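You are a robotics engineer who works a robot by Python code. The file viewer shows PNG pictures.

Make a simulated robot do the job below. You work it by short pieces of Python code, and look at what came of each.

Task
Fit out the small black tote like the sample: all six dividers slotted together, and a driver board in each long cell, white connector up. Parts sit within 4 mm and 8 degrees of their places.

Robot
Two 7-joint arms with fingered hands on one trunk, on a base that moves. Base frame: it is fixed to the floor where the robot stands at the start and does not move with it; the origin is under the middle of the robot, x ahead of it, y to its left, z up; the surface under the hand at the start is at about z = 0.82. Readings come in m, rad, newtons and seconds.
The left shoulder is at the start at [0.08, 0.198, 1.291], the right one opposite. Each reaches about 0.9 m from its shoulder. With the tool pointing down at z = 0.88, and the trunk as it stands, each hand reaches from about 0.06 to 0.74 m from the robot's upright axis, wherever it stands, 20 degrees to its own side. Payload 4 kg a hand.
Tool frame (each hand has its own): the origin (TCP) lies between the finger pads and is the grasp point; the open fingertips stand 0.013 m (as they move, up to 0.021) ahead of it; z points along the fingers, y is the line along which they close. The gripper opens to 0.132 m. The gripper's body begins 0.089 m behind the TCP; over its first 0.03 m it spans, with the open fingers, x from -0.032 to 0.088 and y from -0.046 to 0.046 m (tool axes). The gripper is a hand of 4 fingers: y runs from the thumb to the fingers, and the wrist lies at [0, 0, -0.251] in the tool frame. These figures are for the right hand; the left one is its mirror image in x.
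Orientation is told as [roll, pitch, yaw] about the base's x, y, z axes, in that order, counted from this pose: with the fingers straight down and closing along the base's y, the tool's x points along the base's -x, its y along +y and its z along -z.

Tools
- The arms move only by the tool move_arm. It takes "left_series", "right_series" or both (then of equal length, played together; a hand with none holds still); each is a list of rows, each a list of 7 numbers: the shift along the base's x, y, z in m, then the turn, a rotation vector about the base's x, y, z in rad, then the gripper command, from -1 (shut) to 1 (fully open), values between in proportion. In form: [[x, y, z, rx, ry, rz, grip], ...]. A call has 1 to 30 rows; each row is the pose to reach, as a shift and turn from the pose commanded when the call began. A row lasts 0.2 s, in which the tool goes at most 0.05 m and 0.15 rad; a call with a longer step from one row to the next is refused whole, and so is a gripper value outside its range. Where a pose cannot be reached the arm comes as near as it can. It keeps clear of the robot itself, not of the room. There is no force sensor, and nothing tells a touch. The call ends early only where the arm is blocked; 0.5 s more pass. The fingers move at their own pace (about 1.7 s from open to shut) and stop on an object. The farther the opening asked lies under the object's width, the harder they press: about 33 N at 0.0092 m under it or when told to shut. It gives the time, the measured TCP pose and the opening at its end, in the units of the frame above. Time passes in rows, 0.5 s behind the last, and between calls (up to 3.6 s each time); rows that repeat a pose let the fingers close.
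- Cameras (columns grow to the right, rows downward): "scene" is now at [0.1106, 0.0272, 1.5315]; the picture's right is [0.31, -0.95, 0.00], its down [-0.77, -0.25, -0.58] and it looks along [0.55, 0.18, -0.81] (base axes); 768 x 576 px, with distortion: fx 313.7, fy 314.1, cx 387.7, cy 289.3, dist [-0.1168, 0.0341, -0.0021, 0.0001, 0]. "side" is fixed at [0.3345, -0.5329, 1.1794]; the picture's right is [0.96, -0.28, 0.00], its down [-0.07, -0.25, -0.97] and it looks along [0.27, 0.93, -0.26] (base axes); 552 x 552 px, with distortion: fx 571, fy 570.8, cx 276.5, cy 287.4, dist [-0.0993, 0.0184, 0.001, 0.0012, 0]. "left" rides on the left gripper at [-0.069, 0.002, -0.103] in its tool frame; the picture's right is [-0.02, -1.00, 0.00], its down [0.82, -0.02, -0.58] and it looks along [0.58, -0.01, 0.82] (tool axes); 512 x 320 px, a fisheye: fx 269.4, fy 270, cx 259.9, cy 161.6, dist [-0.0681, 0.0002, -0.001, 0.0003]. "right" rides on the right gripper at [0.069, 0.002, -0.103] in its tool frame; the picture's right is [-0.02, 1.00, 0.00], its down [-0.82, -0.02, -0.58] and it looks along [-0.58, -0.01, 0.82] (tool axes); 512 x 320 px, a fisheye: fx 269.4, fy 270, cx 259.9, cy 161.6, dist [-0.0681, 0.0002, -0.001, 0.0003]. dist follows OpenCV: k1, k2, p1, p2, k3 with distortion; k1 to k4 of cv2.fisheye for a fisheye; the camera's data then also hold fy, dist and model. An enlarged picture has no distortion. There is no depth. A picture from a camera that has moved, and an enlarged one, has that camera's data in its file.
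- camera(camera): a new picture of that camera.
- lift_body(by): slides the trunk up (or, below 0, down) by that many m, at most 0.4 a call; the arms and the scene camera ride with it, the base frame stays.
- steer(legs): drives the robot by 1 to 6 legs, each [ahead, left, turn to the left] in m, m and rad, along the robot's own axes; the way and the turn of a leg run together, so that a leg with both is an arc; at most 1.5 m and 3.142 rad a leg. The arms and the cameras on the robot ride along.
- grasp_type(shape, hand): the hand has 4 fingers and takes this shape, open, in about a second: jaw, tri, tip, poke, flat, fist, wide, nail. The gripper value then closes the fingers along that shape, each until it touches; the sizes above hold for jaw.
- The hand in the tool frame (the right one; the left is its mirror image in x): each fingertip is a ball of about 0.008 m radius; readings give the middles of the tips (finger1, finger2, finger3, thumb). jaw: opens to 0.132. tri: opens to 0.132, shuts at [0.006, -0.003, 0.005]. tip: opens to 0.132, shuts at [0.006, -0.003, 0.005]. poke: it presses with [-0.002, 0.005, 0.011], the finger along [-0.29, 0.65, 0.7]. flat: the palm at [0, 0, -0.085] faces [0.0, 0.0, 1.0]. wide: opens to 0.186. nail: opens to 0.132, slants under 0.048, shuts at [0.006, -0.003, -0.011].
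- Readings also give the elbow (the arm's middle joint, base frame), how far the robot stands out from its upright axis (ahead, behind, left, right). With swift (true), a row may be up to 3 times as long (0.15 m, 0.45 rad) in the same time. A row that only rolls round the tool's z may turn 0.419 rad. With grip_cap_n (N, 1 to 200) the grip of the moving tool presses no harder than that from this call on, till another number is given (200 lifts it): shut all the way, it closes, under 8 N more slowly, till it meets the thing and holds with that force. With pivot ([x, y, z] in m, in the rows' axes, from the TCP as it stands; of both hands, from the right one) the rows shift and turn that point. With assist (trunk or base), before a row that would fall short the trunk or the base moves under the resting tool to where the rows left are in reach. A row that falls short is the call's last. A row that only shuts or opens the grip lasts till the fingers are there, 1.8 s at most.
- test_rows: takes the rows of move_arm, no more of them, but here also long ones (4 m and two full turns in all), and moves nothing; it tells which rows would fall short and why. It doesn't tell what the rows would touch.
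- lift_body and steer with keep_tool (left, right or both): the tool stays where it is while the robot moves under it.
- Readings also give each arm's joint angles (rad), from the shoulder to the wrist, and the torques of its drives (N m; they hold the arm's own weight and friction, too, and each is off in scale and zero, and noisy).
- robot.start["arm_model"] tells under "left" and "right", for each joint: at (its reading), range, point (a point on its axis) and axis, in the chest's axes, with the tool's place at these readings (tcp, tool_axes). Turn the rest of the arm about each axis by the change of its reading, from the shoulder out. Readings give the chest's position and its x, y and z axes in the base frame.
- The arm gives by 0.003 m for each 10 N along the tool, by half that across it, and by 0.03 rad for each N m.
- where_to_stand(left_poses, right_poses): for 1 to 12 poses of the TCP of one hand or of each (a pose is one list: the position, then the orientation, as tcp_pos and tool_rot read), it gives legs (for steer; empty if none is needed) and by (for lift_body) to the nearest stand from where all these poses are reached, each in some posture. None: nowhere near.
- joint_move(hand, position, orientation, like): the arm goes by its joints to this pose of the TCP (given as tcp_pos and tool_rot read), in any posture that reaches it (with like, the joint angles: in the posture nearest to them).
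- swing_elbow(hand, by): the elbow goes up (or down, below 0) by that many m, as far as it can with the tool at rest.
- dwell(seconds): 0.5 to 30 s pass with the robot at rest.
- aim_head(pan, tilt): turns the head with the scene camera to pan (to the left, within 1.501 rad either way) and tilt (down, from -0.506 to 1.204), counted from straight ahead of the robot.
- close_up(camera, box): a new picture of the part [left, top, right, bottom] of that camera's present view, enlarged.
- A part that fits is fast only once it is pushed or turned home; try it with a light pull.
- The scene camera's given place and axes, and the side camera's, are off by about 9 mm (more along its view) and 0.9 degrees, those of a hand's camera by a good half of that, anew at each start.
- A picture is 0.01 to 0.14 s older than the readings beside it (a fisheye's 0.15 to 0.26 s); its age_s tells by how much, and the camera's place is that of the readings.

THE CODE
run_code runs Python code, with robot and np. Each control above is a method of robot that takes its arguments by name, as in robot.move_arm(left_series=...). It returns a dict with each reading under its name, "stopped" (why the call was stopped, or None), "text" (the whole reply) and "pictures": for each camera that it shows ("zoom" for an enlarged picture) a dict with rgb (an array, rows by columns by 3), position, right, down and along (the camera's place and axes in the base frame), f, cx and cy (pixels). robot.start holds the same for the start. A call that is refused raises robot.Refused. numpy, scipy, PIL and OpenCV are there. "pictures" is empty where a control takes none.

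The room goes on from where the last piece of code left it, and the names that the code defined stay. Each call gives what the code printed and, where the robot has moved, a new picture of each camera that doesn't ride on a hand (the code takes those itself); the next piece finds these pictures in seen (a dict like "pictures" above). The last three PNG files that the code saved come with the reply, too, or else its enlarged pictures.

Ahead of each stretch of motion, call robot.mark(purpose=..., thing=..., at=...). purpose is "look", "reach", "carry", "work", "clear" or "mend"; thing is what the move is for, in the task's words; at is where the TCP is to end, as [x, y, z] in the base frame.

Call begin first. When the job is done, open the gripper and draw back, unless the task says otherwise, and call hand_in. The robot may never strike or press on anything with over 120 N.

Request:
begin()

```text
The code runs in /workdir/runs/start0.
t: 0.0
left_tcp_pos: [0.4333, 0.4574, 0.986]
left_tool_rot: [0.0, 0.0, -0.001]
left_opening: 0.1318
left_shape: jaw
left_fingertips: [[-0.0174, 0.0743, 0.0049], [0.0174, 0.0734, 0.0055], [0.018, -0.0737, 0.0058], [-0.0182, -0.0735, 0.0046]]
left_joint angles: [0.635, -0.176, 1.669, 0.499, 1.093, -2.634, 2.028]
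left_joint torques: [0.49, 10.41, 13.64, 6.11, 0.01, 0.02, 0.0]
left_elbow: [0.1931, 0.2803, 1.1492]
right_tcp_pos: [0.6133, 0.0358, 1.0696]
right_tool_rot: [-0.002, 0.0, -0.001]
right_opening: 0.1318
right_shape: jaw
right_fingertips: [[0.0179, 0.074, 0.0053], [-0.0188, 0.0735, 0.0052], [-0.0179, -0.0743, 0.0054], [0.0195, -0.0737, 0.0044]]
right_joint angles: [-0.414, 0.812, 0.831, 0.375, 1.15, -2.702, -0.007]
right_joint torques: [0.51, 16.32, 13.69, 6.08, -0.34, 0.07, -0.24]
right_elbow: [0.342, -0.0839, 1.2216]
trunk travel left (down, up): [-0.7, 0.14]
robot x, y, heading: [0.0035, 0.0025, 0.005]
stands out: [0.66, 0.275, 0.54, 0.285]
chest position: [0.0036, 0.0024, 1.2902]
chest axes: [[1.0, 0.0, -0.0027], [0.0, 1.0, -0.0014], [0.0027, 0.0014, 1.0]]
head pan, tilt: [0.318, 0.944]
at 0 s; pictures: scene, side
```

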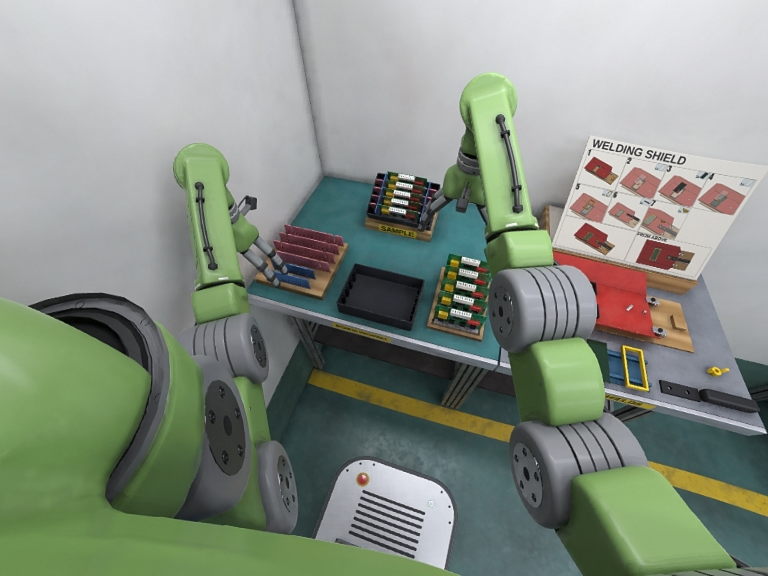

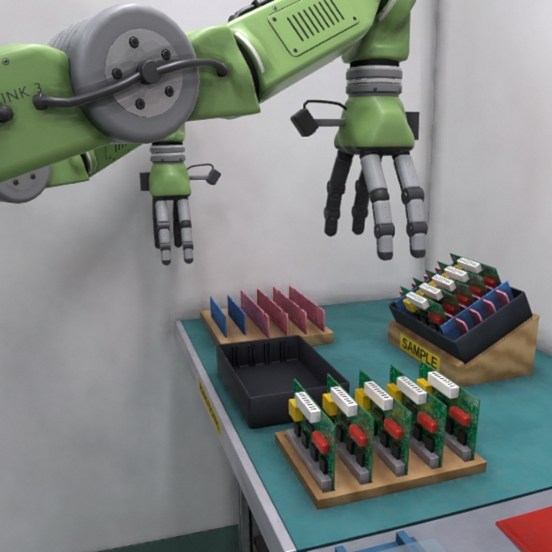

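```python
from PIL import Image
import cv2, os
print(os.getcwd())
print(robot.start.keys())
def save(p,name):
    Image.fromarray(p['rgb']).save(name)
def info(p):
    return {k:(np.round(v,4).tolist() if isinstance(v,(np.ndarray,list)) else v) for k,v in p.items() if k!='rgb'}
for k,p in robot.start['pictures'].items(): print(k,info(p))
Z={}
for n,cam,box in [('s_sample','scene',[350,155,460,250]),('s_rack','scene',[245,210,365,305]),('s_tote','scene',[325,245,445,340])]:
    r=robot.close_up(camera=cam,box=box); Z[n]=r['pictures']['zoom']; save(Z[n],n+'.png'); print(n,Z[n]['rgb'].shape,info(Z[n]))
print(robot.start['arm_model'])
```

```text
/workdir/runs/start0
dict_keys(['stopped', 'text', 't', 'left_tcp_pos', 'left_tool_rot', 'left_opening', 'left_shape', 'left_fingertips', 'left_joint angles', 'left_joint torques', 'left_elbow', 'right_tcp_pos', 'right_tool_rot', 'right_opening', 'right_shape', 'right_fingertips', 'right_joint angles', 'right_joint torques', 'right_elbow', 'trunk travel left (down, up)', 'robot x, y, heading', 'stands out', 'chest position', 'chest axes', 'head pan, tilt', 'pictures', 'arm_model'])
scene {'position': [0.1106, 0.0272, 1.5315], 'right': [0.312, -0.9501, 0.0005], 'down': [-0.7715, -0.2537, -0.5834], 'along': [0.5544, 0.1817, -0.8122], 'f': 313.7, 'cx': 387.7, 'cy': 289.3, 'fy': 314.1, 'dist': [-0.1168, 0.0341, -0.0021, 0.0001, 0.0], 'model': 'radial', 'age_s': 0.038}
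right {'position': [0.5415, 0.0375, 1.1725], 'right': [0.0252, 0.9997, -0.001], 'down': [0.815, -0.0199, 0.5791], 'along': [0.5789, -0.0154, -0.8152], 'f': 269.4, 'cx': 259.9, 'cy': 161.6, 'fy': 270.0, 'dist': [-0.0681, 0.0002, -0.001, 0.0003], 'model': 'fisheye', 'age_s': 0.211}
left {'position': [0.5034, 0.4596, 1.089], 'right': [0.0247, -0.9997, -0.0017], 'down': [-0.8161, -0.0211, 0.5776], 'along': [-0.5774, -0.0129, -0.8163], 'f': 269.4, 'cx': 259.9, 'cy': 161.6, 'fy': 270.0, 'dist': [-0.0681, 0.0002, -0.001, 0.0003], 'model': 'fisheye', 'age_s': 0.156}
side {'position': [0.3345, -0.5329, 1.1794], 'right': [0.9587, -0.2843, 0.0], 'down': [-0.0732, -0.247, -0.9662], 'along': [0.2747, 0.9264, -0.2576], 'f': 571.0, 'cx': 276.5, 'cy': 287.4, 'fy': 570.8, 'dist': [-0.0993, 0.0184, 0.001, 0.0012, 0.0], 'model': 'radial', 'age_s': 0.044}
s_sample (576, 768, 3) {'position': [0.1106, 0.0272, 1.5315], 'right': [0.312, -0.9501, 0.0005], 'down': [-0.7715, -0.2537, -0.5834], 'along': [0.5544, 0.1817, -0.8122], 'f': 1841.3, 'cx': 279.5, 'cy': 806.4, 'age_s': 0.038}
s_rack (576, 768, 3) {'position': [0.1106, 0.0272, 1.5315], 'right': [0.312, -0.9501, 0.0005], 'down': [-0.7715, -0.2537, -0.5834], 'along': [0.5544, 0.1817, -0.8122], 'f': 1849.8, 'cx': 884.5, 'cy': 480.1, 'age_s': 0.038}
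s_tote (576, 768, 3) {'position': [0.1106, 0.0272, 1.5315], 'right': [0.312, -0.9501, 0.0005], 'down': [-0.7715, -0.2537, -0.5834], 'along': [0.5544, 0.1817, -0.8122], 'f': 1890.0, 'cx': 400.2, 'cy': 268.1, 'age_s': 0.038}
{'left': {'at': [0.63513, -0.17663, 1.66888, 0.49847, 1.09205, -2.63388, 2.02755], 'range': [[-1.8675, 1.8675], [-1.15192, 2.16421], [-0.45379, 1.65806], [0.03491, 2.56563], [-2.86234, 2.86234], [-2.86234, 2.86234], [-3.00197, 3.00197]], 'point': [[0.0762, 0.1956, 0.1007], [0.0765, 0.1957, 0.0006], [0.0532, 0.1785, -0.1648], [0.1902, 0.2794, -0.1415], [0.2738, 0.341, -0.1343], [0.426, 0.4533, -0.0491], [0.4264, 0.4535, -0.1191]], 'axis': [[-0.0027, -0.0014, 1.0], [0.5932, -0.805, 0.0005], [0.5932, -0.805, 0.0005], [0.5932, -0.805, 0.0005], [-0.7339, -0.5411, -0.4106], [-0.3847, -0.7787, 0.4957], [-0.0051, -0.0033, 1.0]], 'slides': [False, False, False, False, False, False, False], 'tcp': [0.4273, 0.4541, -0.3004], 'tool_axes': [[-1.0, 0.0004, -0.0051], [0.0004, 1.0, 0.0033], [0.0051, 0.0033, -1.0]]}, 'right': {'at': [-0.41434, 0.8114, 0.83095, 0.37455, 1.14965, -2.70212, -0.00681], 'range': [[-1.8675, 1.8675], [-1.15192, 2.16421], [-0.45379, 1.65806], [0.03491, 2.56563], [-2.86234, 2.86234], [-2.86234, 2.86234], [-3.00197, 3.00197]], 'point': [[0.0762, -0.1995, 0.1001], [0.0765, -0.1993, 0.0001], [0.1883, -0.1501, -0.1152], [0.3392, -0.0838, -0.0667], [0.434, -0.0421, -0.0568], [0.6051, 0.0331, 0.0333], [0.6055, 0.0332, -0.0367]], 'axis': [[0.0027, 0.0014, -1.0], [0.4026, -0.9154, -0.0002], [0.4026, -0.9154, -0.0002], [0.4026, -0.9154, -0.0002], [0.8246, 0.3626, 0.4342], [0.869, -0.0045, -0.4948], [0.0062, 0.0016, -1.0]], 'slides': [False, False, False, False, False, False, False], 'tcp': [0.6066, 0.0335, -0.2181], 'tool_axes': [[-1.0, -0.0006, -0.0062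], [-0.0006, 1.0, 0.0016], [0.0062, 0.0016, -1.0]]}}
at 0 s; pictures: s_sample.png, s_rack.png, s_tote.png
```

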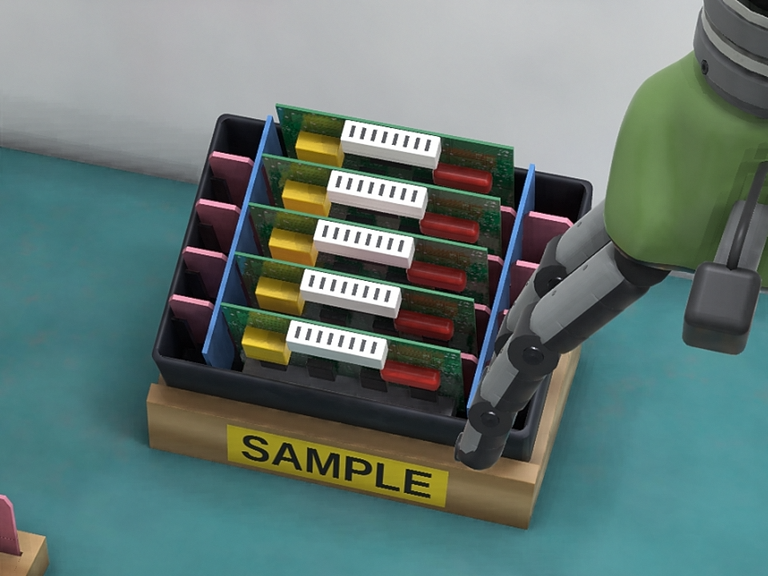

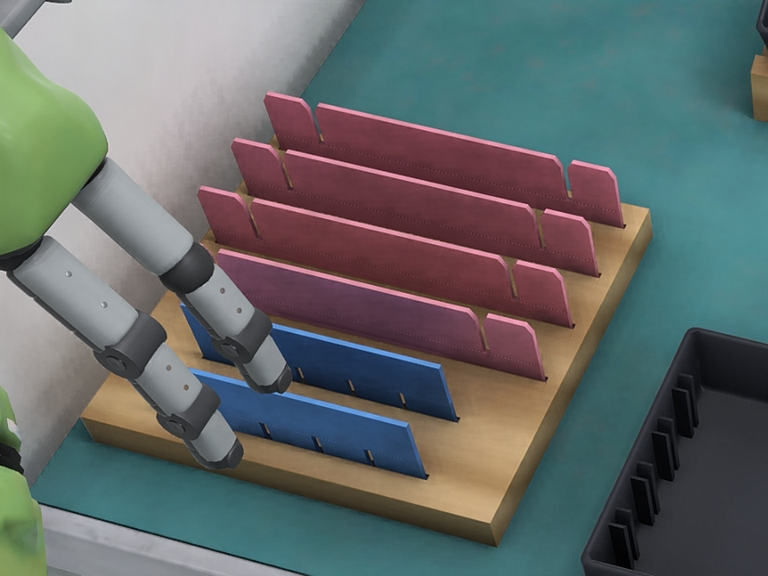

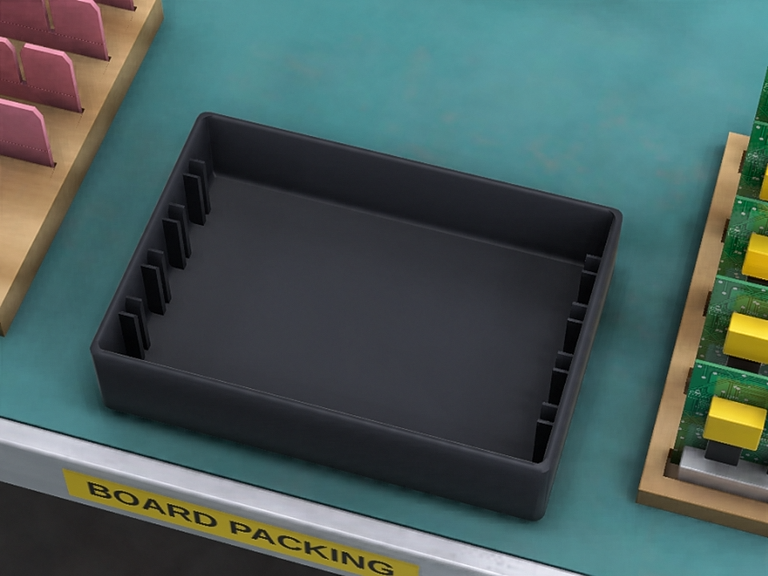

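```python
for n,cam,box in [('s_boards','scene',[410,245,530,345]),('d_sample','side',[380,240,552,400]),('d_boards','side',[265,340,495,520])]:
    r=robot.close_up(camera=cam,box=box); Z[n]=r['pictures']['zoom']; save(Z[n],n+'.png'); print(n,Z[n]['rgb'].shape,info(Z[n]))
```

```text
s_boards (576, 768, 3) {'position': [0.1106, 0.0272, 1.5315], 'right': [0.312, -0.9501, 0.0005], 'down': [-0.7715, -0.2537, -0.5834], 'along': [0.5544, 0.1817, -0.8122], 'f': 1760.3, 'cx': -89.3, 'cy': 253.7, 'age_s': 0.038}
d_sample (552, 552, 3) {'position': [0.3345, -0.5329, 1.1794], 'right': [0.9587, -0.2843, 0.0], 'down': [-0.0732, -0.247, -0.9662], 'along': [0.2747, 0.9264, -0.2576], 'f': 1764.0, 'cx': -320.6, 'cy': 172.8, 'age_s': 0.044}
d_boards (552, 552, 3) {'position': [0.3345, -0.5329, 1.1794], 'right': [0.9587, -0.2843, 0.0], 'down': [-0.0732, -0.247, -0.9662], 'along': [0.2747, 0.9264, -0.2576], 'f': 1331.9, 'cx': 27.4, 'cy': -64.8, 'age_s': 0.044}
at 0 s; pictures: s_boards.png, d_sample.png, d_boards.png
```

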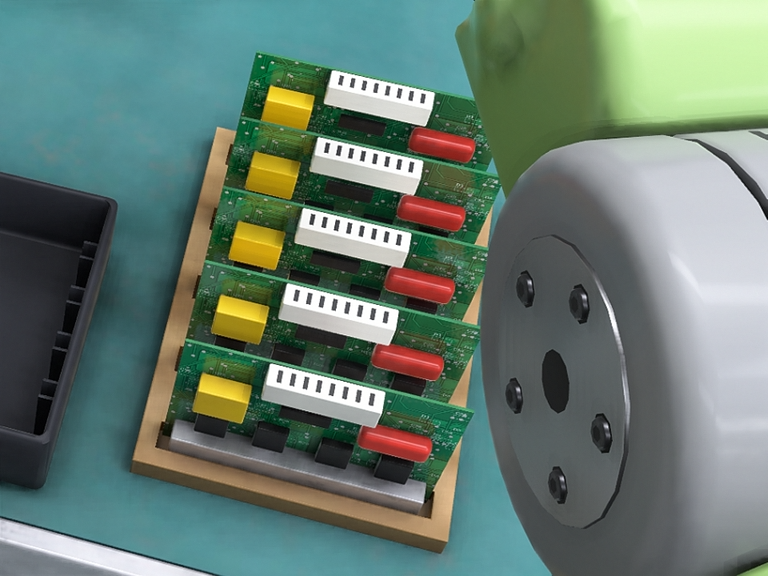

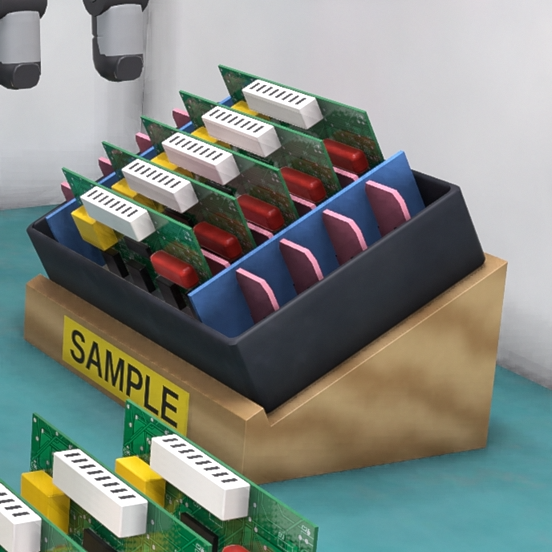

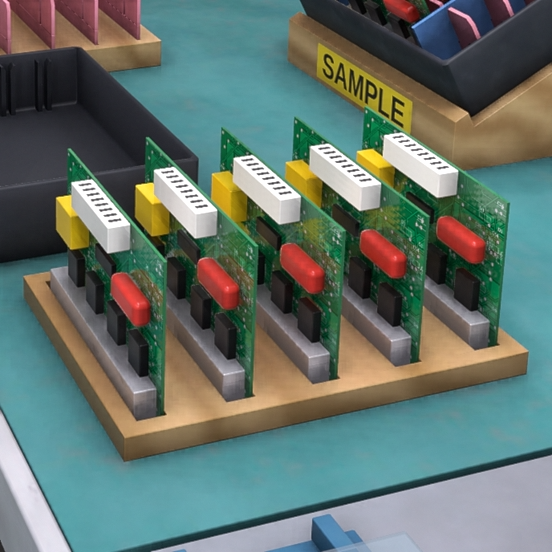

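```python
for n,cam,box in [('d_rack','side',[190,270,360,440])]:
    r=robot.close_up(camera=cam,box=box); Z[n]=r['pictures']['zoom']; save(Z[n],n+'.png'); print(n,Z[n]['rgb'].shape,info(Z[n]))
for c in ['left','right']:
    r=robot.camera(camera=c); Z[c+'0']=r['pictures'][c]; save(Z[c+'0'],c+'0.png'); print(info(Z[c+'0']))
```

```text
d_rack (552, 552, 3) {'position': [0.3345, -0.5329, 1.1794], 'right': [0.9587, -0.2843, 0.0], 'down': [-0.0732, -0.247, -0.9662], 'along': [0.2747, 0.9264, -0.2576], 'f': 1838.0, 'cx': 281.0, 'cy': 56.2, 'age_s': 0.044}
{'position': [0.5034, 0.4596, 1.089], 'right': [0.0247, -0.9997, -0.0017], 'down': [-0.8161, -0.0211, 0.5776], 'along': [-0.5774, -0.0129, -0.8163], 'f': 269.4, 'cx': 259.9, 'cy': 161.6, 'fy': 270.0, 'dist': [-0.0681, 0.0002, -0.001, 0.0003], 'model': 'fisheye', 'age_s': 0.156}
{'position': [0.5415, 0.0375, 1.1725], 'right': [0.0252, 0.9997, -0.001], 'down': [0.815, -0.0199, 0.5791], 'along': [0.5789, -0.0154, -0.8152], 'f': 269.4, 'cx': 259.9, 'cy': 161.6, 'fy': 270.0, 'dist': [-0.0681, 0.0002, -0.001, 0.0003], 'model': 'fisheye', 'age_s': 0.211}
at 0 s; pictures: d_rack.png, left0.png, right0.png
```

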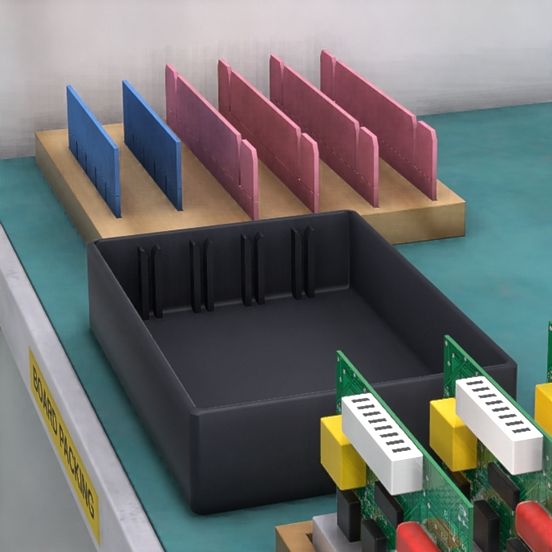

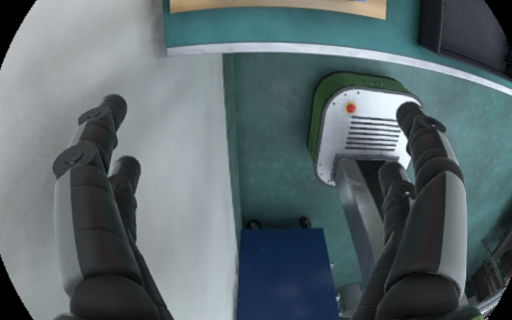

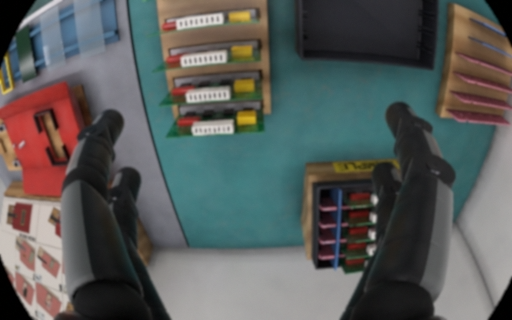

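```python
def ray(p,uv):
    u,v=uv
    fx=p['f']; fy=p.get('fy',fx)
    if 'dist' in p and p.get('dist') is not None:
        K=np.array([[fx,0,p['cx']],[0,fy,p['cy']],[0,0,1.]])
        pt=np.array([[[u,v]]],float)
        if p['model']=='fisheye': x,y=cv2.fisheye.undistortPoints(pt,K,np.array(p['dist'],float))[0,0]
        else: x,y=cv2.undistortPointsIter(pt,K,np.array(p['dist'],float),None,None,(3,100,1e-9))[0,0]
    else: x,y=(u-p['cx'])/fx,(v-p['cy'])/fy
    d=x*np.array(p['right'])+y*np.array(p['down'])+np.array(p['along'])
    return np.array(p['position'],float),d/np.linalg.norm(d)
def onz(p,uv,z):
    o,d=ray(p,uv); return o+d*(z-o[2])/d[2]
def tri(obs):
    A=np.zeros((3,3));b=np.zeros(3);rs=[]
    for p,uv in obs:
        o,d=ray(p,uv);M=np.eye(3)-np.outer(d,d);A+=M;b+=M@o;rs.append((o,M))
    X=np.linalg.solve(A,b)
    return X,[np.linalg.norm(M@(X-o)) for o,M in rs]
def proj(p,X):
    X=np.atleast_2d(X)-np.array(p['position'])
    c=np.stack([X@np.array(p['right']),X@np.array(p['down']),X@np.array(p['along'])],1)
    fx=p['f']; fy=p.get('fy',fx)
    if 'dist' in p and p.get('dist') is not None:
        K=np.array([[fx,0,p['cx']],[0,fy,p['cy']],[0,0,1.]])
        if p['model']=='fisheye': return cv2.fisheye.projectPoints(c[None],np.zeros(3),np.zeros(3),K,np.array(p['dist'],float))[0][0]
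        return cv2.projectPoints(c,np.zeros(3),np.zeros(3),K,np.array(p['dist'],float))[0][:,0]
    return np.stack([p['cx']+fx*c[:,0]/c[:,2],p['cy']+fy*c[:,1]/c[:,2]],1)
np.set_printoptions(precision=4,suppress=True,linewidth=160)
for n,a,b in [('tote FL',(92,348),(88,243)),('tote BL',(203,113),(354,211)),('tote BR',(621,211),(517,362)),('tote FR',(549,469),(191,412)),('tote FRbot',(541,519),(195,513))]:
    print(n,*tri([(Z['s_tote'],a),(Z['d_rack'],b)]))
for n,a,b in [('p4 L',(267,93),(323,51)),('p3 L',(234,139),(272,55)),('p2 L',(201,186),(220,60)),('p4 Rbot',(623,226),(435,199)),('p3 Rbot',(598,275),(377,206)),('p2 Rbot',(573,326),(317,211)),('p1 Rbot',(545,378),(257,217)),('b2 R',(441,365),(181,138)),('b1 R',(409,423),(118,147)),('b2 Rbot',(457,419),(181,210)),('b1 Rbot',(426,477),(119,216)),('b2 L',(182,305),(124,81)),('rack BR',(651,209),(465,202))]:
    print(n,*tri([(Z['s_rack'],a),(Z['d_rack'],b)]))
for n,a,b in [('B1 L',(186,340),(69,149)),('B1 R',(473,411),(165,262)),('B2 L',(205,262),(147,138)),('B2 R',(479,326),(257,245)),('B3 L',(223,188),(222,128)),('B4 L',(240,118),(295,118)),('B5 L',(257,52),(365,108)),('rack FR',(447,541),(126,438)),('rack FL',(132,460),(24,277))]:
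    print(n,*tri([(Z['s_boards'],a),(Z['d_boards'],b)]))
for n,cam,box in [('d_b1','side',[275,370,367,495]),('d_pk','side',[235,280,330,350]),('d_sm','side',[430,270,530,370])]:
    r=robot.close_up(camera=cam,box=box); Z[n]=r['pictures']['zoom']; save(Z[n],n+'.png'); print(n,Z[n]['rgb'].shape,info(Z[n]))
```

```text
tote FL [0.4823 0.2854 0.8676] [np.float64(0.001627062060467331), np.float64(0.001627062060467373)]
tote BL [0.6169 0.2887 0.8685] [np.float64(0.0009390849386086685), np.float64(0.0009390849386087379)]
tote BR [0.6193 0.0923 0.8718] [np.float64(0.0009633033431866802), np.float64(0.0009633033431865378)]
tote FR [0.4843 0.0875 0.8711] [np.float64(0.0015213213765258886), np.float64(0.001521321376525662)]
tote FRbot [0.4851 0.0882 0.828 ] [np.float64(0.001120711741556304), np.float64(0.001120711741556226)]
p4 L [0.6838 0.5459 0.8819] [np.float64(0.001860068562446665), np.float64(0.0018600685624466855)]
p3 L [0.6495 0.5451 0.8818] [np.float64(0.0016184820746616856), np.float64(0.0016184820746614438)]
p2 L [0.6155 0.5439 0.8816] [np.float64(0.0019032066485936507), np.float64(0.0019032066485933808)]
p4 Rbot [0.6868 0.3558 0.8454] [np.float64(0.0010521631705885757), np.float64(0.0010521631705884135)]
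p3 Rbot [0.6527 0.3548 0.845 ] [np.float64(0.0009119386016559377), np.float64(0.0009119386016559737)]
p2 Rbot [0.6177 0.3526 0.8463] [np.float64(0.0006729599760241055), np.float64(0.0006729599760242695)]
p1 Rbot [0.5841 0.3521 0.8464] [np.float64(0.00046515430268163487), np.float64(0.00046515430268150807)]
b2 R [0.5503 0.3818 0.8842] [np.float64(0.0003454914415633655), np.float64(0.00034549144156338066)]
b1 R [0.5163 0.3812 0.8828] [np.float64(0.000881679928332551), np.float64(0.0008816799283326119)]
b2 Rbot [0.5502 0.3823 0.8436] [np.float64(0.0007724108089332455), np.float64(0.0007724108089333837)]
b1 Rbot [0.5155 0.381  0.8439] [np.float64(0.0004126844537810846), np.float64(0.00041268445378102927)]
b2 L [0.5471 0.5138 0.8808] [np.float64(0.0007562555269746304), np.float64(0.0007562555269744781)]
rack BR [0.7011 0.3466 0.8457] [np.float64(0.00162437874656838), np.float64(0.00162437874656849)]
B1 L [0.5274 0.0425 0.9095] [np.float64(0.0011667297368700038), np.float64(0.0011667297368699574)]
B1 R [ 0.5297 -0.0765  0.9102] [np.float64(0.001295096989385594), np.float64(0.0012950969893857163)]
B2 L [0.5691 0.0438 0.9098] [np.float64(0.0012434699835196246), np.float64(0.0012434699835195406)]
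B2 R [ 0.5726 -0.0733  0.9098] [np.float64(0.0012943932125630926), np.float64(0.0012943932125633365)]
B3 L [0.6109 0.0451 0.9098] [np.float64(0.001573742937099662), np.float64(0.0015737429370995001)]
B4 L [0.653  0.0464 0.9099] [np.float64(0.001755394254991493), np.float64(0.0017553942549915552)]
B5 L [0.6947 0.0473 0.9104] [np.float64(0.002007978672126636), np.float64(0.002007978672126843)]
rack FR [ 0.5099 -0.0868  0.838 ] [np.float64(0.000800765885607835), np.float64(0.0008007658856076433)]
rack FL [0.5069 0.0528 0.8369] [np.float64(0.0005926601100999304), np.float64(0.0005926601100999271)]
d_b1 (552, 552, 3) {'position': [0.3345, -0.5329, 1.1794], 'right': [0.9587, -0.2843, 0.0], 'down': [-0.0732, -0.247, -0.9662], 'along': [0.2747, 0.9264, -0.2576], 'f': 2464.2, 'cx': 81.5, 'cy': -357.1, 'age_s': 0.044}
d_pk (552, 552, 3) {'position': [0.3345, -0.5329, 1.1794], 'right': [0.9587, -0.2843, 0.0], 'down': [-0.0732, -0.247, -0.9662], 'along': [0.2747, 0.9264, -0.2576], 'f': 3312.4, 'cx': 240.9, 'cy': 115.5, 'age_s': 0.044}
d_sm (552, 552, 3) {'position': [0.3345, -0.5329, 1.1794], 'right': [0.9587, -0.2843, 0.0], 'down': [-0.0732, -0.247, -0.9662], 'along': [0.2747, 0.9264, -0.2576], 'f': 3027.3, 'cx': -819.0, 'cy': 99.9, 'age_s': 0.044}
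at 0 s; pictures: d_b1.png, d_pk.png, d_sm.png
```

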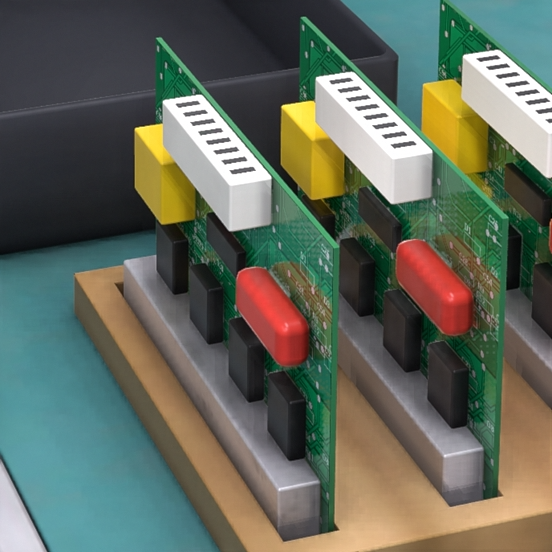

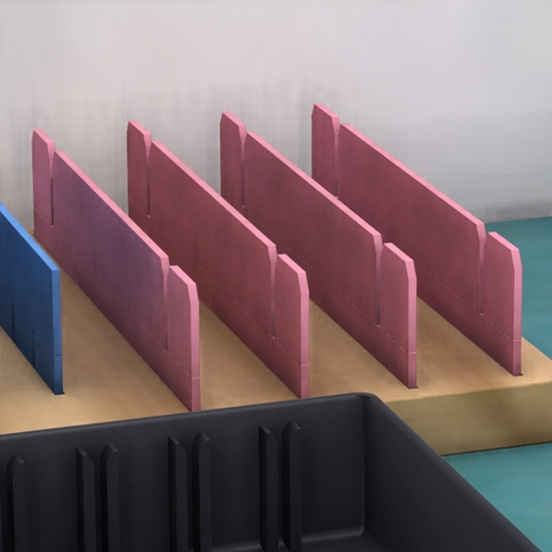

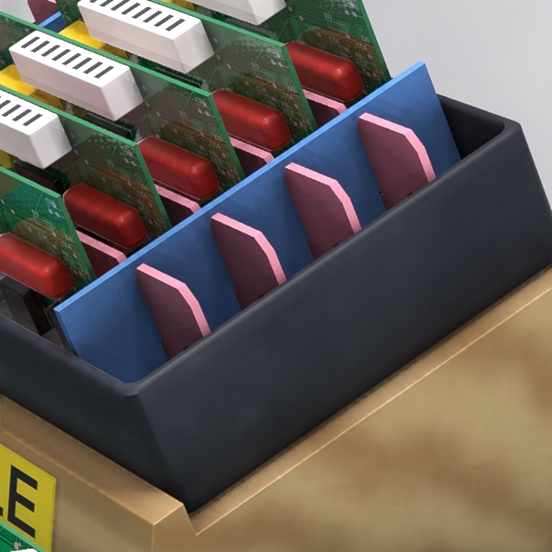

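```python
from scipy.spatial.transform import Rotation as Rot
R0=np.diag([-1.,1,-1])
def Rtool(rpy): return Rot.from_euler('xyz',rpy).as_matrix()@R0
def tips(r,h):
    return np.array(r[h+'_tcp_pos'])+np.array(r[h+'_fingertips'])@Rtool(r[h+'_tool_rot']).T
def zoom(n,cam,box,marks=None):
    r=robot.close_up(camera=cam,box=[int(b) for b in box]); Z[n]=r['pictures']['zoom']; save(Z[n],n+'.png'); return Z[n]
st=robot.start
for n,cam,box,h in [('d_tipR','side',[315,160,440,285],'right'),('d_tipL','side',[130,185,222,277],'left'),('s_tipL','scene',[210,215,338,311],'left')]:
    p=zoom(n,cam,box); uv=proj(p,tips(st,h)); print(n,p['f'],uv)
    im=p['rgb'].copy()
    for (u,v),X in zip(uv,tips(st,h)):
        rad=p['f']*0.008/np.dot(X-p['position'],p['along'])
        cv2.circle(im,(int(u),int(v)),int(rad),(255,0,0),1)
    Image.fromarray(im).save(n+'.png')
```

```text
d_tipR 2481.4 [[ 72.7911 324.9804]
 [193.6773 318.8703]
 [459.6027 419.3963]
 [310.8303 424.0306]]
d_tipL 3369.0 [[271.6026 360.559 ]
 [160.4441 368.7616]
 [205.0443 466.701 ]
 [337.2917 454.3185]]
s_tipL 1777.9 [[137.3844 272.4236]
 [ 87.753  336.7064]
 [413.7907 431.8827]
 [459.437  359.3959]]
at 0 s; pictures: d_tipR.png, d_tipL.png, s_tipL.png
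```

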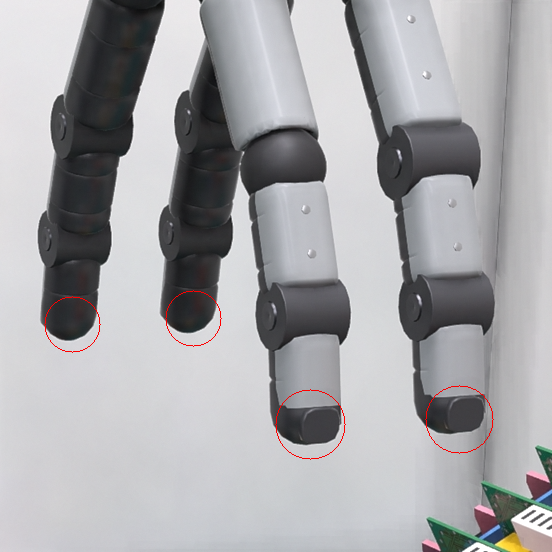

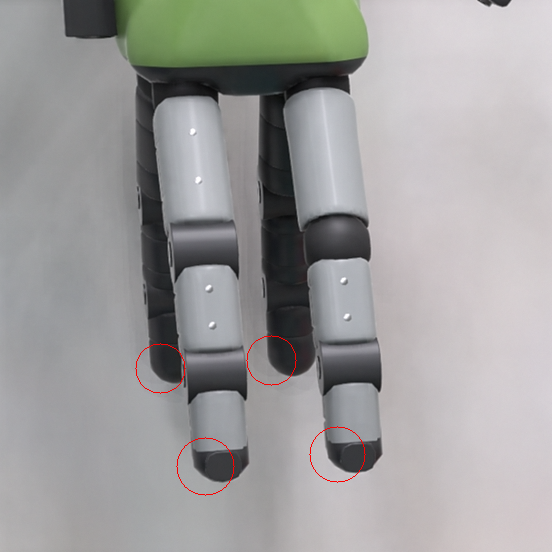

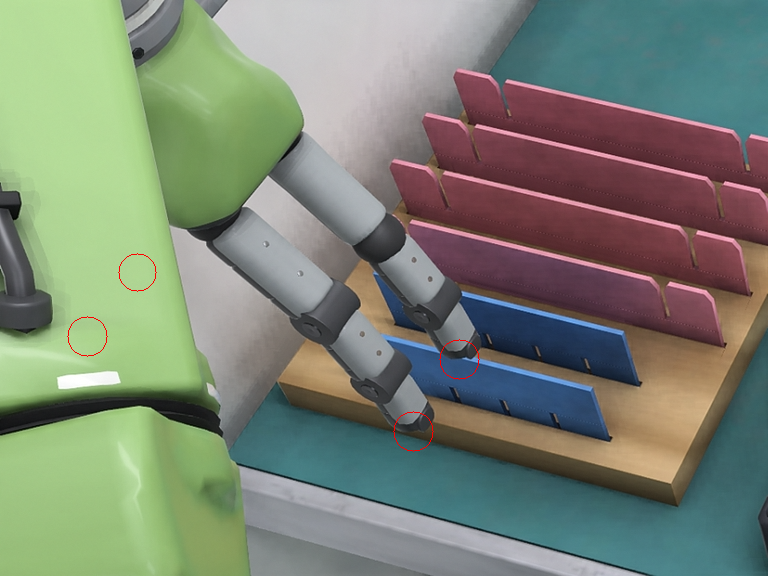

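```python
for n,cam,box in [('r_tote','right',[290,0,450,100]),('r_boards','right',[130,0,340,140]),('r_sample','right',[280,150,440,280])]:
    p=zoom(n,cam,box); print(n,p['rgb'].shape,info(p))
```

```text
r_tote (512, 512, 3) {'position': [0.5415, 0.0375, 1.1725], 'right': [0.0252, 0.9997, -0.001], 'down': [0.815, -0.0199, 0.5791], 'along': [0.5789, -0.0154, -0.8152], 'f': 486.2, 'cx': -55.9, 'cy': 553.6, 'age_s': 0.211}
r_boards (512, 512, 3) {'position': [0.5415, 0.0375, 1.1725], 'right': [0.0252, 0.9997, -0.001], 'down': [0.815, -0.0199, 0.5791], 'along': [0.5789, -0.0154, -0.8152], 'f': 502.4, 'cx': 327.0, 'cy': 479.1, 'age_s': 0.211}
r_sample (512, 512, 3) {'position': [0.5415, 0.0375, 1.1725], 'right': [0.0252, 0.9997, -0.001], 'down': [0.815, -0.0199, 0.5791], 'along': [0.5789, -0.0154, -0.8152], 'f': 596.9, 'cx': -44.9, 'cy': 89.0, 'age_s': 0.211}
at 0 s; pictures: r_tote.png, r_boards.png, r_sample.png
```

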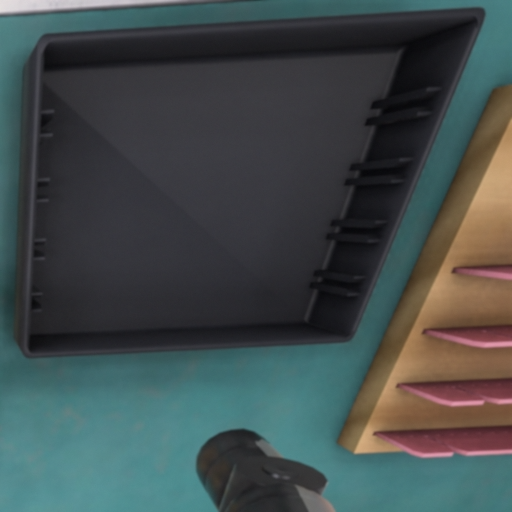

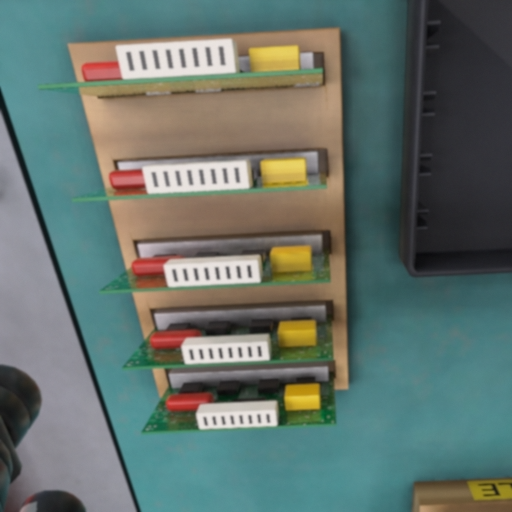

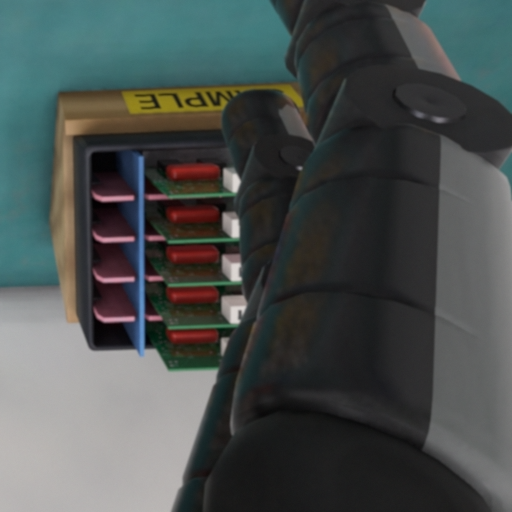

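```python
from scipy.optimize import least_squares
CAL={c:np.zeros(6) for c in ['scene','side','left','right']}
for n in Z:
    Z[n]['cam']={'s':'scene','d':'side','r':'right','l':'left'}[n[0]]
def corr(p,cal=None):
    c=(cal or CAL)[p['cam']]
    R=np.array([p['right'],p['down'],p['along']],float).T
    U,_,Vt=np.linalg.svd(R);R=U@Vt
    R2=R@Rot.from_rotvec(c[3:]).as_matrix()
    q=dict(p);q['position']=np.array(p['position'])+R@c[:3];q['right'],q['down'],q['along']=R2.T
    return q
OBS=[] # (pointname,pic,uv,sigma_px)
KNOWN={} # name:(X,sigma)
def ob(name,**kw):
    for k,v in kw.items(): OBS.append((name,k,np.array(v[:2],float),v[2] if len(v)>2 else 1.5))
tR=tips(st,'right');tL=tips(st,'left')
for i in range(4): KNOWN[f'R0_{i}']=(tR[i],0.0008);KNOWN[f'L0_{i}']=(tL[i],0.0008)
for i,uv in enumerate([(69,312),(189.5,305),(450,401),(307,410)]): ob(f'R0_{i}',d_tipR=uv+(3,))
for i,uv in enumerate([(291,351),(174,358),(219,455),(354,445)]): ob(f'L0_{i}',d_tipL=uv+(3,))
ob('L0_2',s_tipL=(412,412,3));ob('L0_3',s_tipL=(460,340,3));ob('R0_0',s_sample=(478,446,3),r_tote=(234,464,4));ob('R0_1',r_sample=(258,124,4))
ob('tFL',s_tote=(92,348,3),d_rack=(88,243,3),r_tote=(484,10,3))
ob('tBL',s_tote=(203,113,3),d_rack=(354,211,3),r_tote=(353,341,3))
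ob('tBR',s_tote=(621,211,3),d_rack=(517,362,3),r_tote=(24,356,3))
ob('tFR',s_tote=(549,469,3),d_rack=(191,412,3),r_tote=(39,36,3))
ob('tFRb',s_tote=(541,519,3),d_rack=(195,513,3))
for n,a,b in [('p4L',(267,93),(323,51)),('p3L',(234,139),(272,55)),('p2L',(201,186),(220,60)),('b2R',(441,365),(181,138)),('b1R',(409,423),(118,147)),('b2Rb',(457,419),(181,210)),('b1Rb',(426,477),(119,216)),('b2L',(182,305),(124,81))]:
    ob(n,s_rack=a,d_rack=b)
ob('p4Rb',s_rack=(623,226),d_rack=(435,199),r_tote=(375,434));ob('p3Rb',s_rack=(598,275),d_rack=(377,206),r_tote=(399,385));ob('p2Rb',s_rack=(573,326),d_rack=(317,211),r_tote=(424,332));ob('p1Rb',s_rack=(545,378),d_rack=(257,217),r_tote=(454,271))
ob('rkBR',s_rack=(651,209),d_rack=(465,202),r_tote=(354,453))
ob('B1L',s_boards=(186,340),d_boards=(69,149),r_boards=(321,71));ob('B1R',s_boards=(473,411),d_boards=(165,262),r_boards=(40,87))
ob('B2L',s_boards=(205,262),d_boards=(147,138),r_boards=(326,187));ob('B2R',s_boards=(479,326),d_boards=(257,245),r_boards=(74,200))
ob('B3L',s_boards=(223,188),d_boards=(222,128),r_boards=(330,281));ob('B3R',d_boards=(344,231),r_boards=(101,291))
ob('B4L',s_boards=(240,118),d_boards=(295,118),r_boards=(333,359));ob('B4R',d_boards=(428,217),r_boards=(124,367))
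ob('B5L',s_boards=(257,52),d_boards=(365,108),r_boards=(336,423));ob('B5R',d_boards=(509,203),r_boards=(143,432))
ob('bkFR',s_boards=(447,541),d_boards=(126,438),r_boards=(68,44));ob('bkFL',s_boards=(132,460),d_boards=(24,277),r_boards=(340,28))
ob('bkBL',s_boards=(217,127),r_boards=(349,389))
ob('smFR',s_sample=(531,486,2),d_sample=(245,421,2),r_sample=(60,93,2))
ob('smFL',s_sample=(147,400,2),d_sample=(26,290,2))
LEVEL=[['tFL','tBL','tBR','tFR'],['p4L','p3L','p2L'],['b2R','b1R','b2L'],['b2Rb','b1Rb','p4Rb','p3Rb','p2Rb','p1Rb','rkBR'],['B1L','B1R','B2L','B2R','B3L','B3R','B4L','B4R','B5L','B5R'],['bkFR','bkFL','bkBL']]
PTS={}
def BA(verbose=True):
    names=sorted({o[0] for o in OBS}); cams=list(CAL)
    X0=[]
    for n in names:
        if n in KNOWN: X0.append(KNOWN[n][0])
        else: X0.append(tri([(corr(Z[o[1]]),o[2]) for o in OBS if o[0]==n])[0])
    idx={n:i for i,n in enumerate(names)}
    pics=sorted({o[1] for o in OBS}); grp={k:[o for o in OBS if o[1]==k] for k in pics}
    def res(x,det=False):
        cal={c:x[6*i:6*i+6] for i,c in enumerate(cams)}; X=x[24:].reshape(-1,3); r=[];D=[]
        for k in pics:
            uv=proj(corr(Z[k],cal),X[[idx[o[0]] for o in grp[k]]])
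            for o,u in zip(grp[k],uv): r+=list((u-o[2])/o[3]); D.append((o[0],k,u-o[2],o[3]))
        for c in cams:
            s=1 if c in('scene','side') else 0.55
            r+=list(cal[c][:3]/(s*np.array([.005,.005,.008])))+list(cal[c][3:]/(s*0.009))
        for n,(K,s) in KNOWN.items():
            if n in idx: r+=list((X[idx[n]]-K)/s)
        for L in LEVEL:
            z=X[[idx[n] for n in L],2]; r+=list((z-z.mean())/0.0004)
        return D if det else np.array(r)
    x0=np.concatenate([CAL[c] for c in cams]+[np.ravel(X0)])
    s=least_squares(res,x0,loss='soft_l1',f_scale=2,x_scale=0.001)
    for i,c in enumerate(cams): CAL[c]=s.x[6*i:6*i+6]; print(c,CAL[c])
    for n in names: PTS[n]=s.x[24:].reshape(-1,3)[idx[n]]
    print('cost',s.cost,len(s.fun))
    for d in res(s.x,True):
        if np.abs(d[2]).max()>2*d[3]: print('big',d)
    if verbose:
        for n in names: print(n,PTS[n])
BA()
```

```text
scene [-0.0042  0.0016 -0.0015 -0.0088  0.0075  0.0009]
side [ 0.0006  0.0034 -0.0136 -0.0015 -0.003   0.006 ]
left [-0. -0.  0. -0.  0.  0.]
right [ 0.0013  0.001  -0.0025 -0.0021  0.0086  0.002 ]
cost 48.20634264277997 274
big ('smFR', 'r_sample', array([ 4.5984, 23.5967]), 2)
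B1L [0.5238 0.0387 0.9035]
B1R [ 0.5266 -0.0811  0.9034]
B2L [0.566  0.0398 0.9034]
B2R [ 0.5692 -0.079   0.9035]
B3L [0.6082 0.0409 0.9034]
B3R [ 0.611  -0.0789  0.9035]
B4L [0.6506 0.0419 0.9034]
B4R [ 0.6534 -0.0779  0.9034]
B5L [0.6926 0.0427 0.9035]
B5R [ 0.6961 -0.0769  0.9034]
L0_0 [0.4514 0.5316 0.9812]
L0_1 [0.4157 0.5309 0.9808]
L0_2 [0.4149 0.3836 0.9803]
L0_3 [0.4517 0.3835 0.9811]
R0_0 [0.595  0.1101 1.0643]
R0_1 [0.632  0.1096 1.0644]
R0_2 [ 0.6312 -0.0386  1.0643]
R0_3 [ 0.5941 -0.0382  1.0648]
b1R [0.5107 0.3769 0.8787]
b1Rb [0.5095 0.3763 0.84  ]
b2L [0.5403 0.5068 0.8786]
b2R [0.5452 0.3781 0.8789]
b2Rb [0.5441 0.3771 0.8399]
bkBL [0.7043 0.0535 0.8305]
bkFL [0.5023 0.0487 0.8305]
bkFR [ 0.5057 -0.0922  0.8306]
p1Rb [0.5793 0.3481 0.8401]
p2L [0.6096 0.5374 0.8778]
p2Rb [0.6131 0.3484 0.8401]
p3L [0.6435 0.5384 0.8778]
p3Rb [0.6473 0.3497 0.84  ]
p4L [0.6777 0.5389 0.8778]
p4Rb [0.6818 0.3506 0.84  ]
rkBR [0.6964 0.3417 0.84  ]
smFL [0.7952 0.3233 0.8504]
smFR [0.7959 0.1108 0.8533]
tBL [0.6117 0.2843 0.8644]
tBR [0.6162 0.0883 0.8645]
tFL [0.4762 0.2804 0.8644]
tFR [0.4798 0.0845 0.8645]
tFRb [0.4801 0.0843 0.8217]
at 0 s; pictures: none, as the robot has not moved
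```

```python
OBS[:]=[o for o in OBS if not(o[0]=='smFR' and o[1]=='r_sample')]
def zoom(n,cam,box,gamma=1.0,up=1):
    r=robot.close_up(camera=cam,box=[int(b) for b in box]); p=r['pictures']['zoom'];p['cam']=cam; Z[n]=p; show(n,gamma=gamma,up=up); return p
def show(n,gamma=1.0,up=1,lines=None,pts=None,crop=None,out=None):
    p=Z[n]; im=(255*(p['rgb']/255.)**gamma).astype(np.uint8)
    x0=y0=0
    if crop: x0,y0,x1,y1=crop; im=im[y0:y1,x0:x1]
    if up!=1: im=cv2.resize(im,None,fx=up,fy=up,interpolation=cv2.INTER_CUBIC)
    im=np.ascontiguousarray(im)
    f=lambda uv:((uv-[x0,y0]+0.5)*up-0.5)
    for L in lines or []:
        uv=f(proj(corr(p),np.array(L,float)))
        cv2.polylines(im,[np.round(uv*16).astype(np.int32)],False,(255,255,0),1,cv2.LINE_AA,4)
    if pts is not None:
        for u in f(proj(corr(p),np.array(pts,float))): cv2.circle(im,tuple(np.round(u*16).astype(int).tolist()),40,(0,255,0),1,cv2.LINE_AA,4)
    Image.fromarray(im).save((out or n)+'.png')
zoom('d_guid','side',[212,315,304,407],gamma=0.5,up=2)
show('s_tote',gamma=0.5,up=3,crop=(70,90,270,430),out='a')
show('s_tote',gamma=0.5,up=3,crop=(480,190,660,530),out='b')
```

```text
at 0 s; pictures: d_guid.png, a.png, b.png
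```

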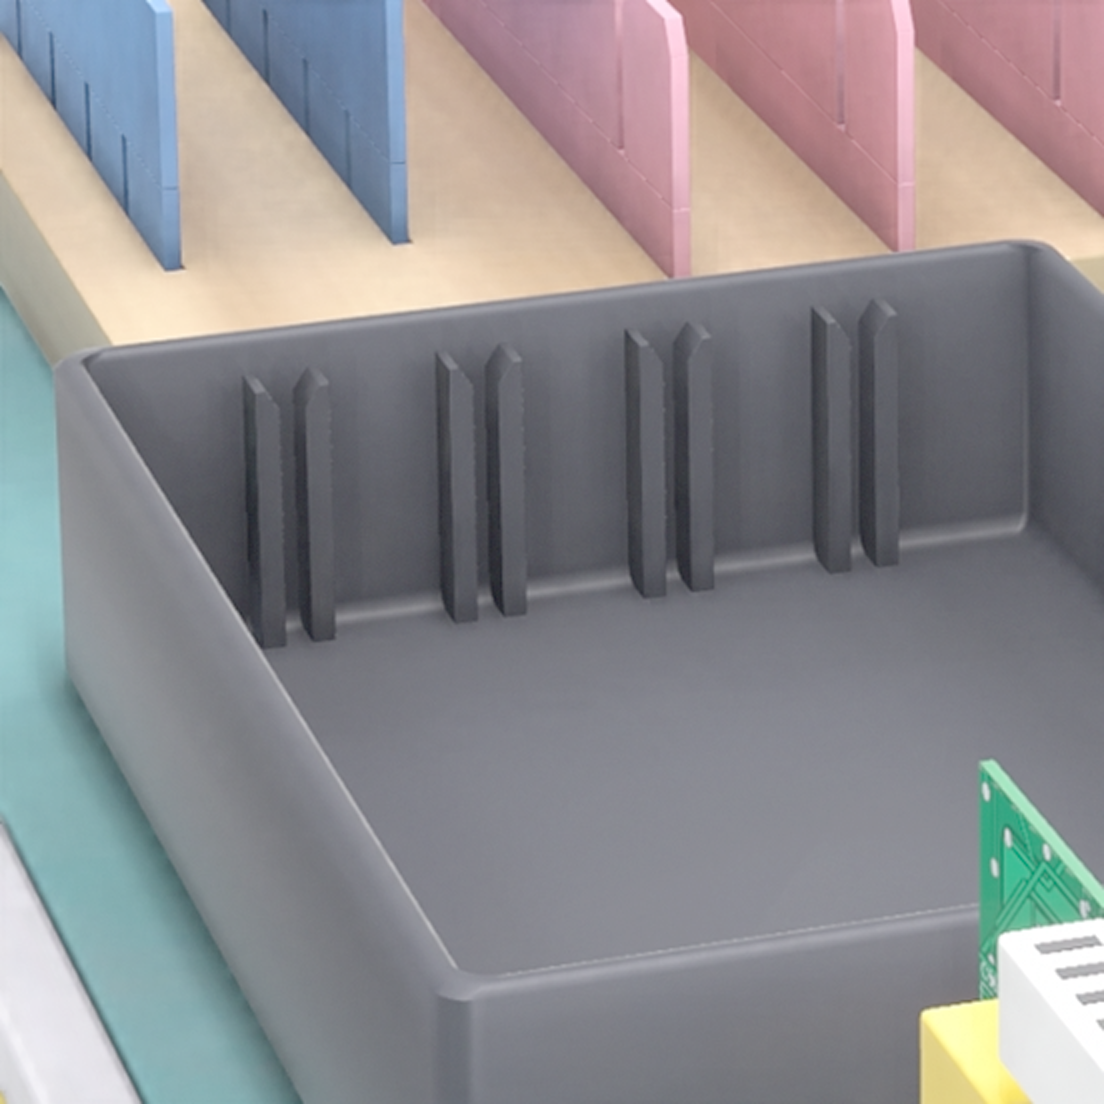

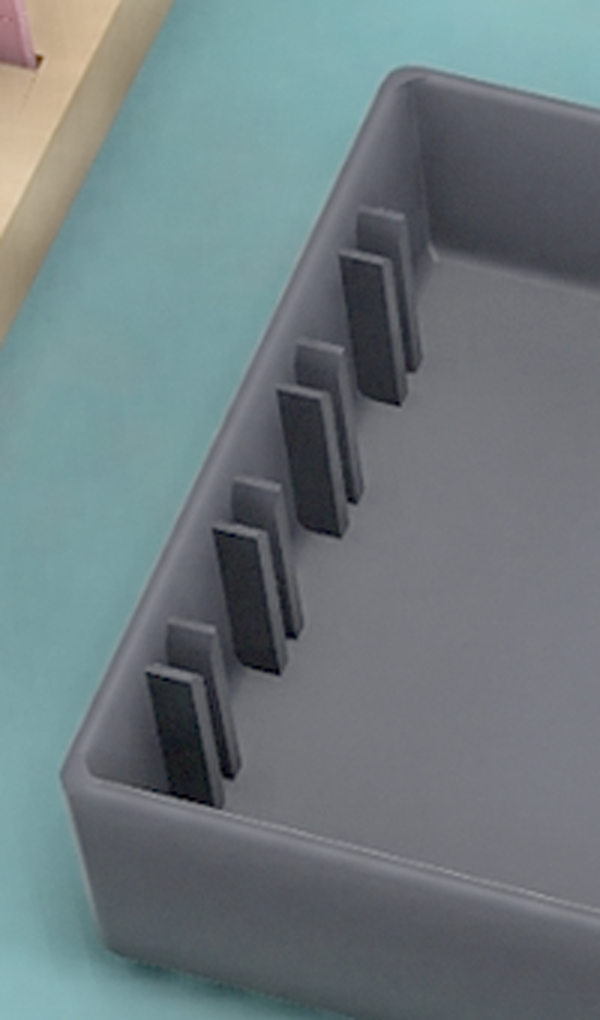

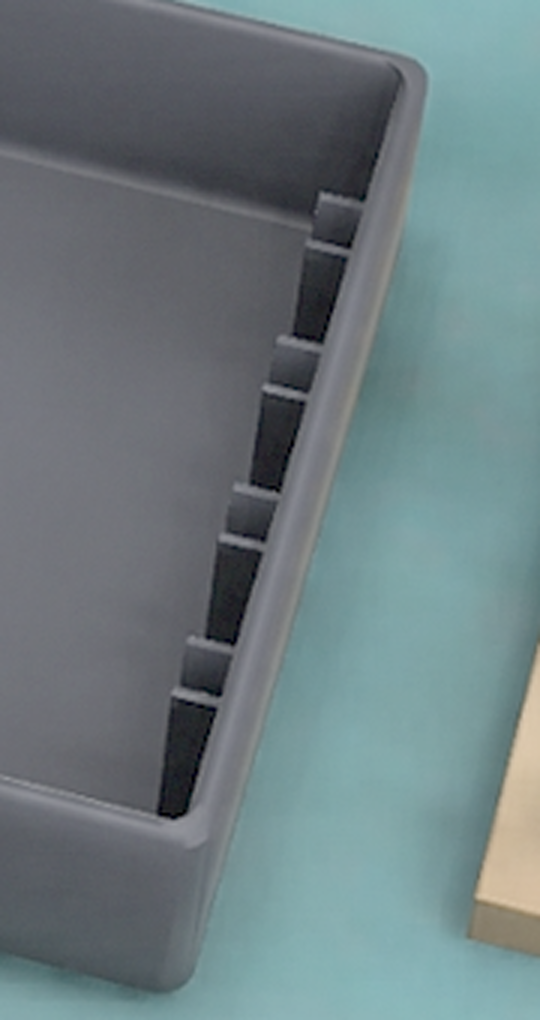

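```python
def C(n): return corr(Z[n])
def un(uv,up,x0=0,y0=0): return (np.array(uv,float)+0.5)/up-0.5+[x0,y0]
A=[(147,667),(168,621),(213,524),(233,479),(277,386),(297,341),(340,251),(358,208)]
Ai=[(195,672),(214,627),(260,529),(279,485),(323,391),(342,347),(385,257),(403,213)]
D=[(248,376),(314,368),(440,352),(506,344),(629,329),(694,322),(815,307),(879,299)]
for a,ai,d in zip(A,Ai,D):
    X,e=tri([(C('s_tote'),un(a,3,70,90)),(C('d_guid'),un(d,2))]); print(X,np.round(e,4),onz(C('s_tote'),un(ai,3,70,90),X[2]))
zg=X[2]
for b in [(172,690),(188,638),(219,536),(234,486),(263,386),(278,339),(307,242),(320,195)]:
    print(onz(C('s_tote'),un(b,3,480,190),zg))
print('floor',tri([(C('s_tote'),un((434,259),3,70,90)),(C('d_guid'),un((1024,527),2))]))
for d in [(263,647),(286,645),(312,640),(335,638),(455,622),(478,620),(503,615),(526,613),(644,597),(666,595),(692,590),(714,588),(829,572),(851,570),(876,566),(899,564)]:
    print(onz(C('d_guid'),un(d,2),0.823))
show('s_rack',up=3,crop=(440,130,680,400),out='a');show('s_rack',up=3,crop=(170,70,400,330),out='b');show('d_pk',up=2,out='c')
```

```text
[0.5006 0.28   0.8586] [0.0001 0.0001] [0.5021 0.2732 0.8586]
[0.5094 0.2804 0.8584] [0.0002 0.0002] [0.5103 0.2737 0.8584]
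[0.5267 0.2806 0.8588] [0.0001 0.0001] [0.5281 0.2738 0.8588]
[0.5356 0.281  0.8585] [0.0002 0.0002] [0.5364 0.2742 0.8585]
[0.5528 0.2811 0.8589] [0. 0.] [0.5541 0.2743 0.8589]
[0.5619 0.2816 0.8586] [0.0001 0.0001] [0.5628 0.2748 0.8586]
[0.5791 0.2816 0.859 ] [0.0001 0.0001] [0.5803 0.2748 0.859 ]
[0.5881 0.2822 0.8587] [0.0001 0.0001] [0.5892 0.2754 0.8587]
[0.5049 0.0953 0.8587]
[0.5136 0.0954 0.8587]
[0.531  0.0957 0.8587]
[0.5397 0.0959 0.8587]
[0.5574 0.0964 0.8587]
[0.5659 0.0964 0.8587]
[0.5836 0.0968 0.8587]
[0.5924 0.0971 0.8587]
floor (array([0.6078, 0.2801, 0.8238]), [np.float64(0.0005884596706716077), np.float64(0.000588459670671626)])
[0.5001 0.2731 0.823 ]
[0.5032 0.2729 0.823 ]
[0.5068 0.2735 0.823 ]
[0.5099 0.2732 0.823 ]
[0.5263 0.2737 0.823 ]
[0.5294 0.2735 0.823 ]
[0.533  0.2741 0.823 ]
[0.5361 0.2739 0.823 ]
[0.5526 0.2744 0.823 ]
[0.5556 0.2742 0.823 ]
[0.5594 0.2749 0.823 ]
[0.5625 0.2746 0.823 ]
[0.5789 0.2753 0.823 ]
[0.5819 0.2751 0.823 ]
[0.5856 0.2755 0.823 ]
[0.5888 0.2752 0.823 ]
at 0 s; pictures: a.png, b.png, c.png
```

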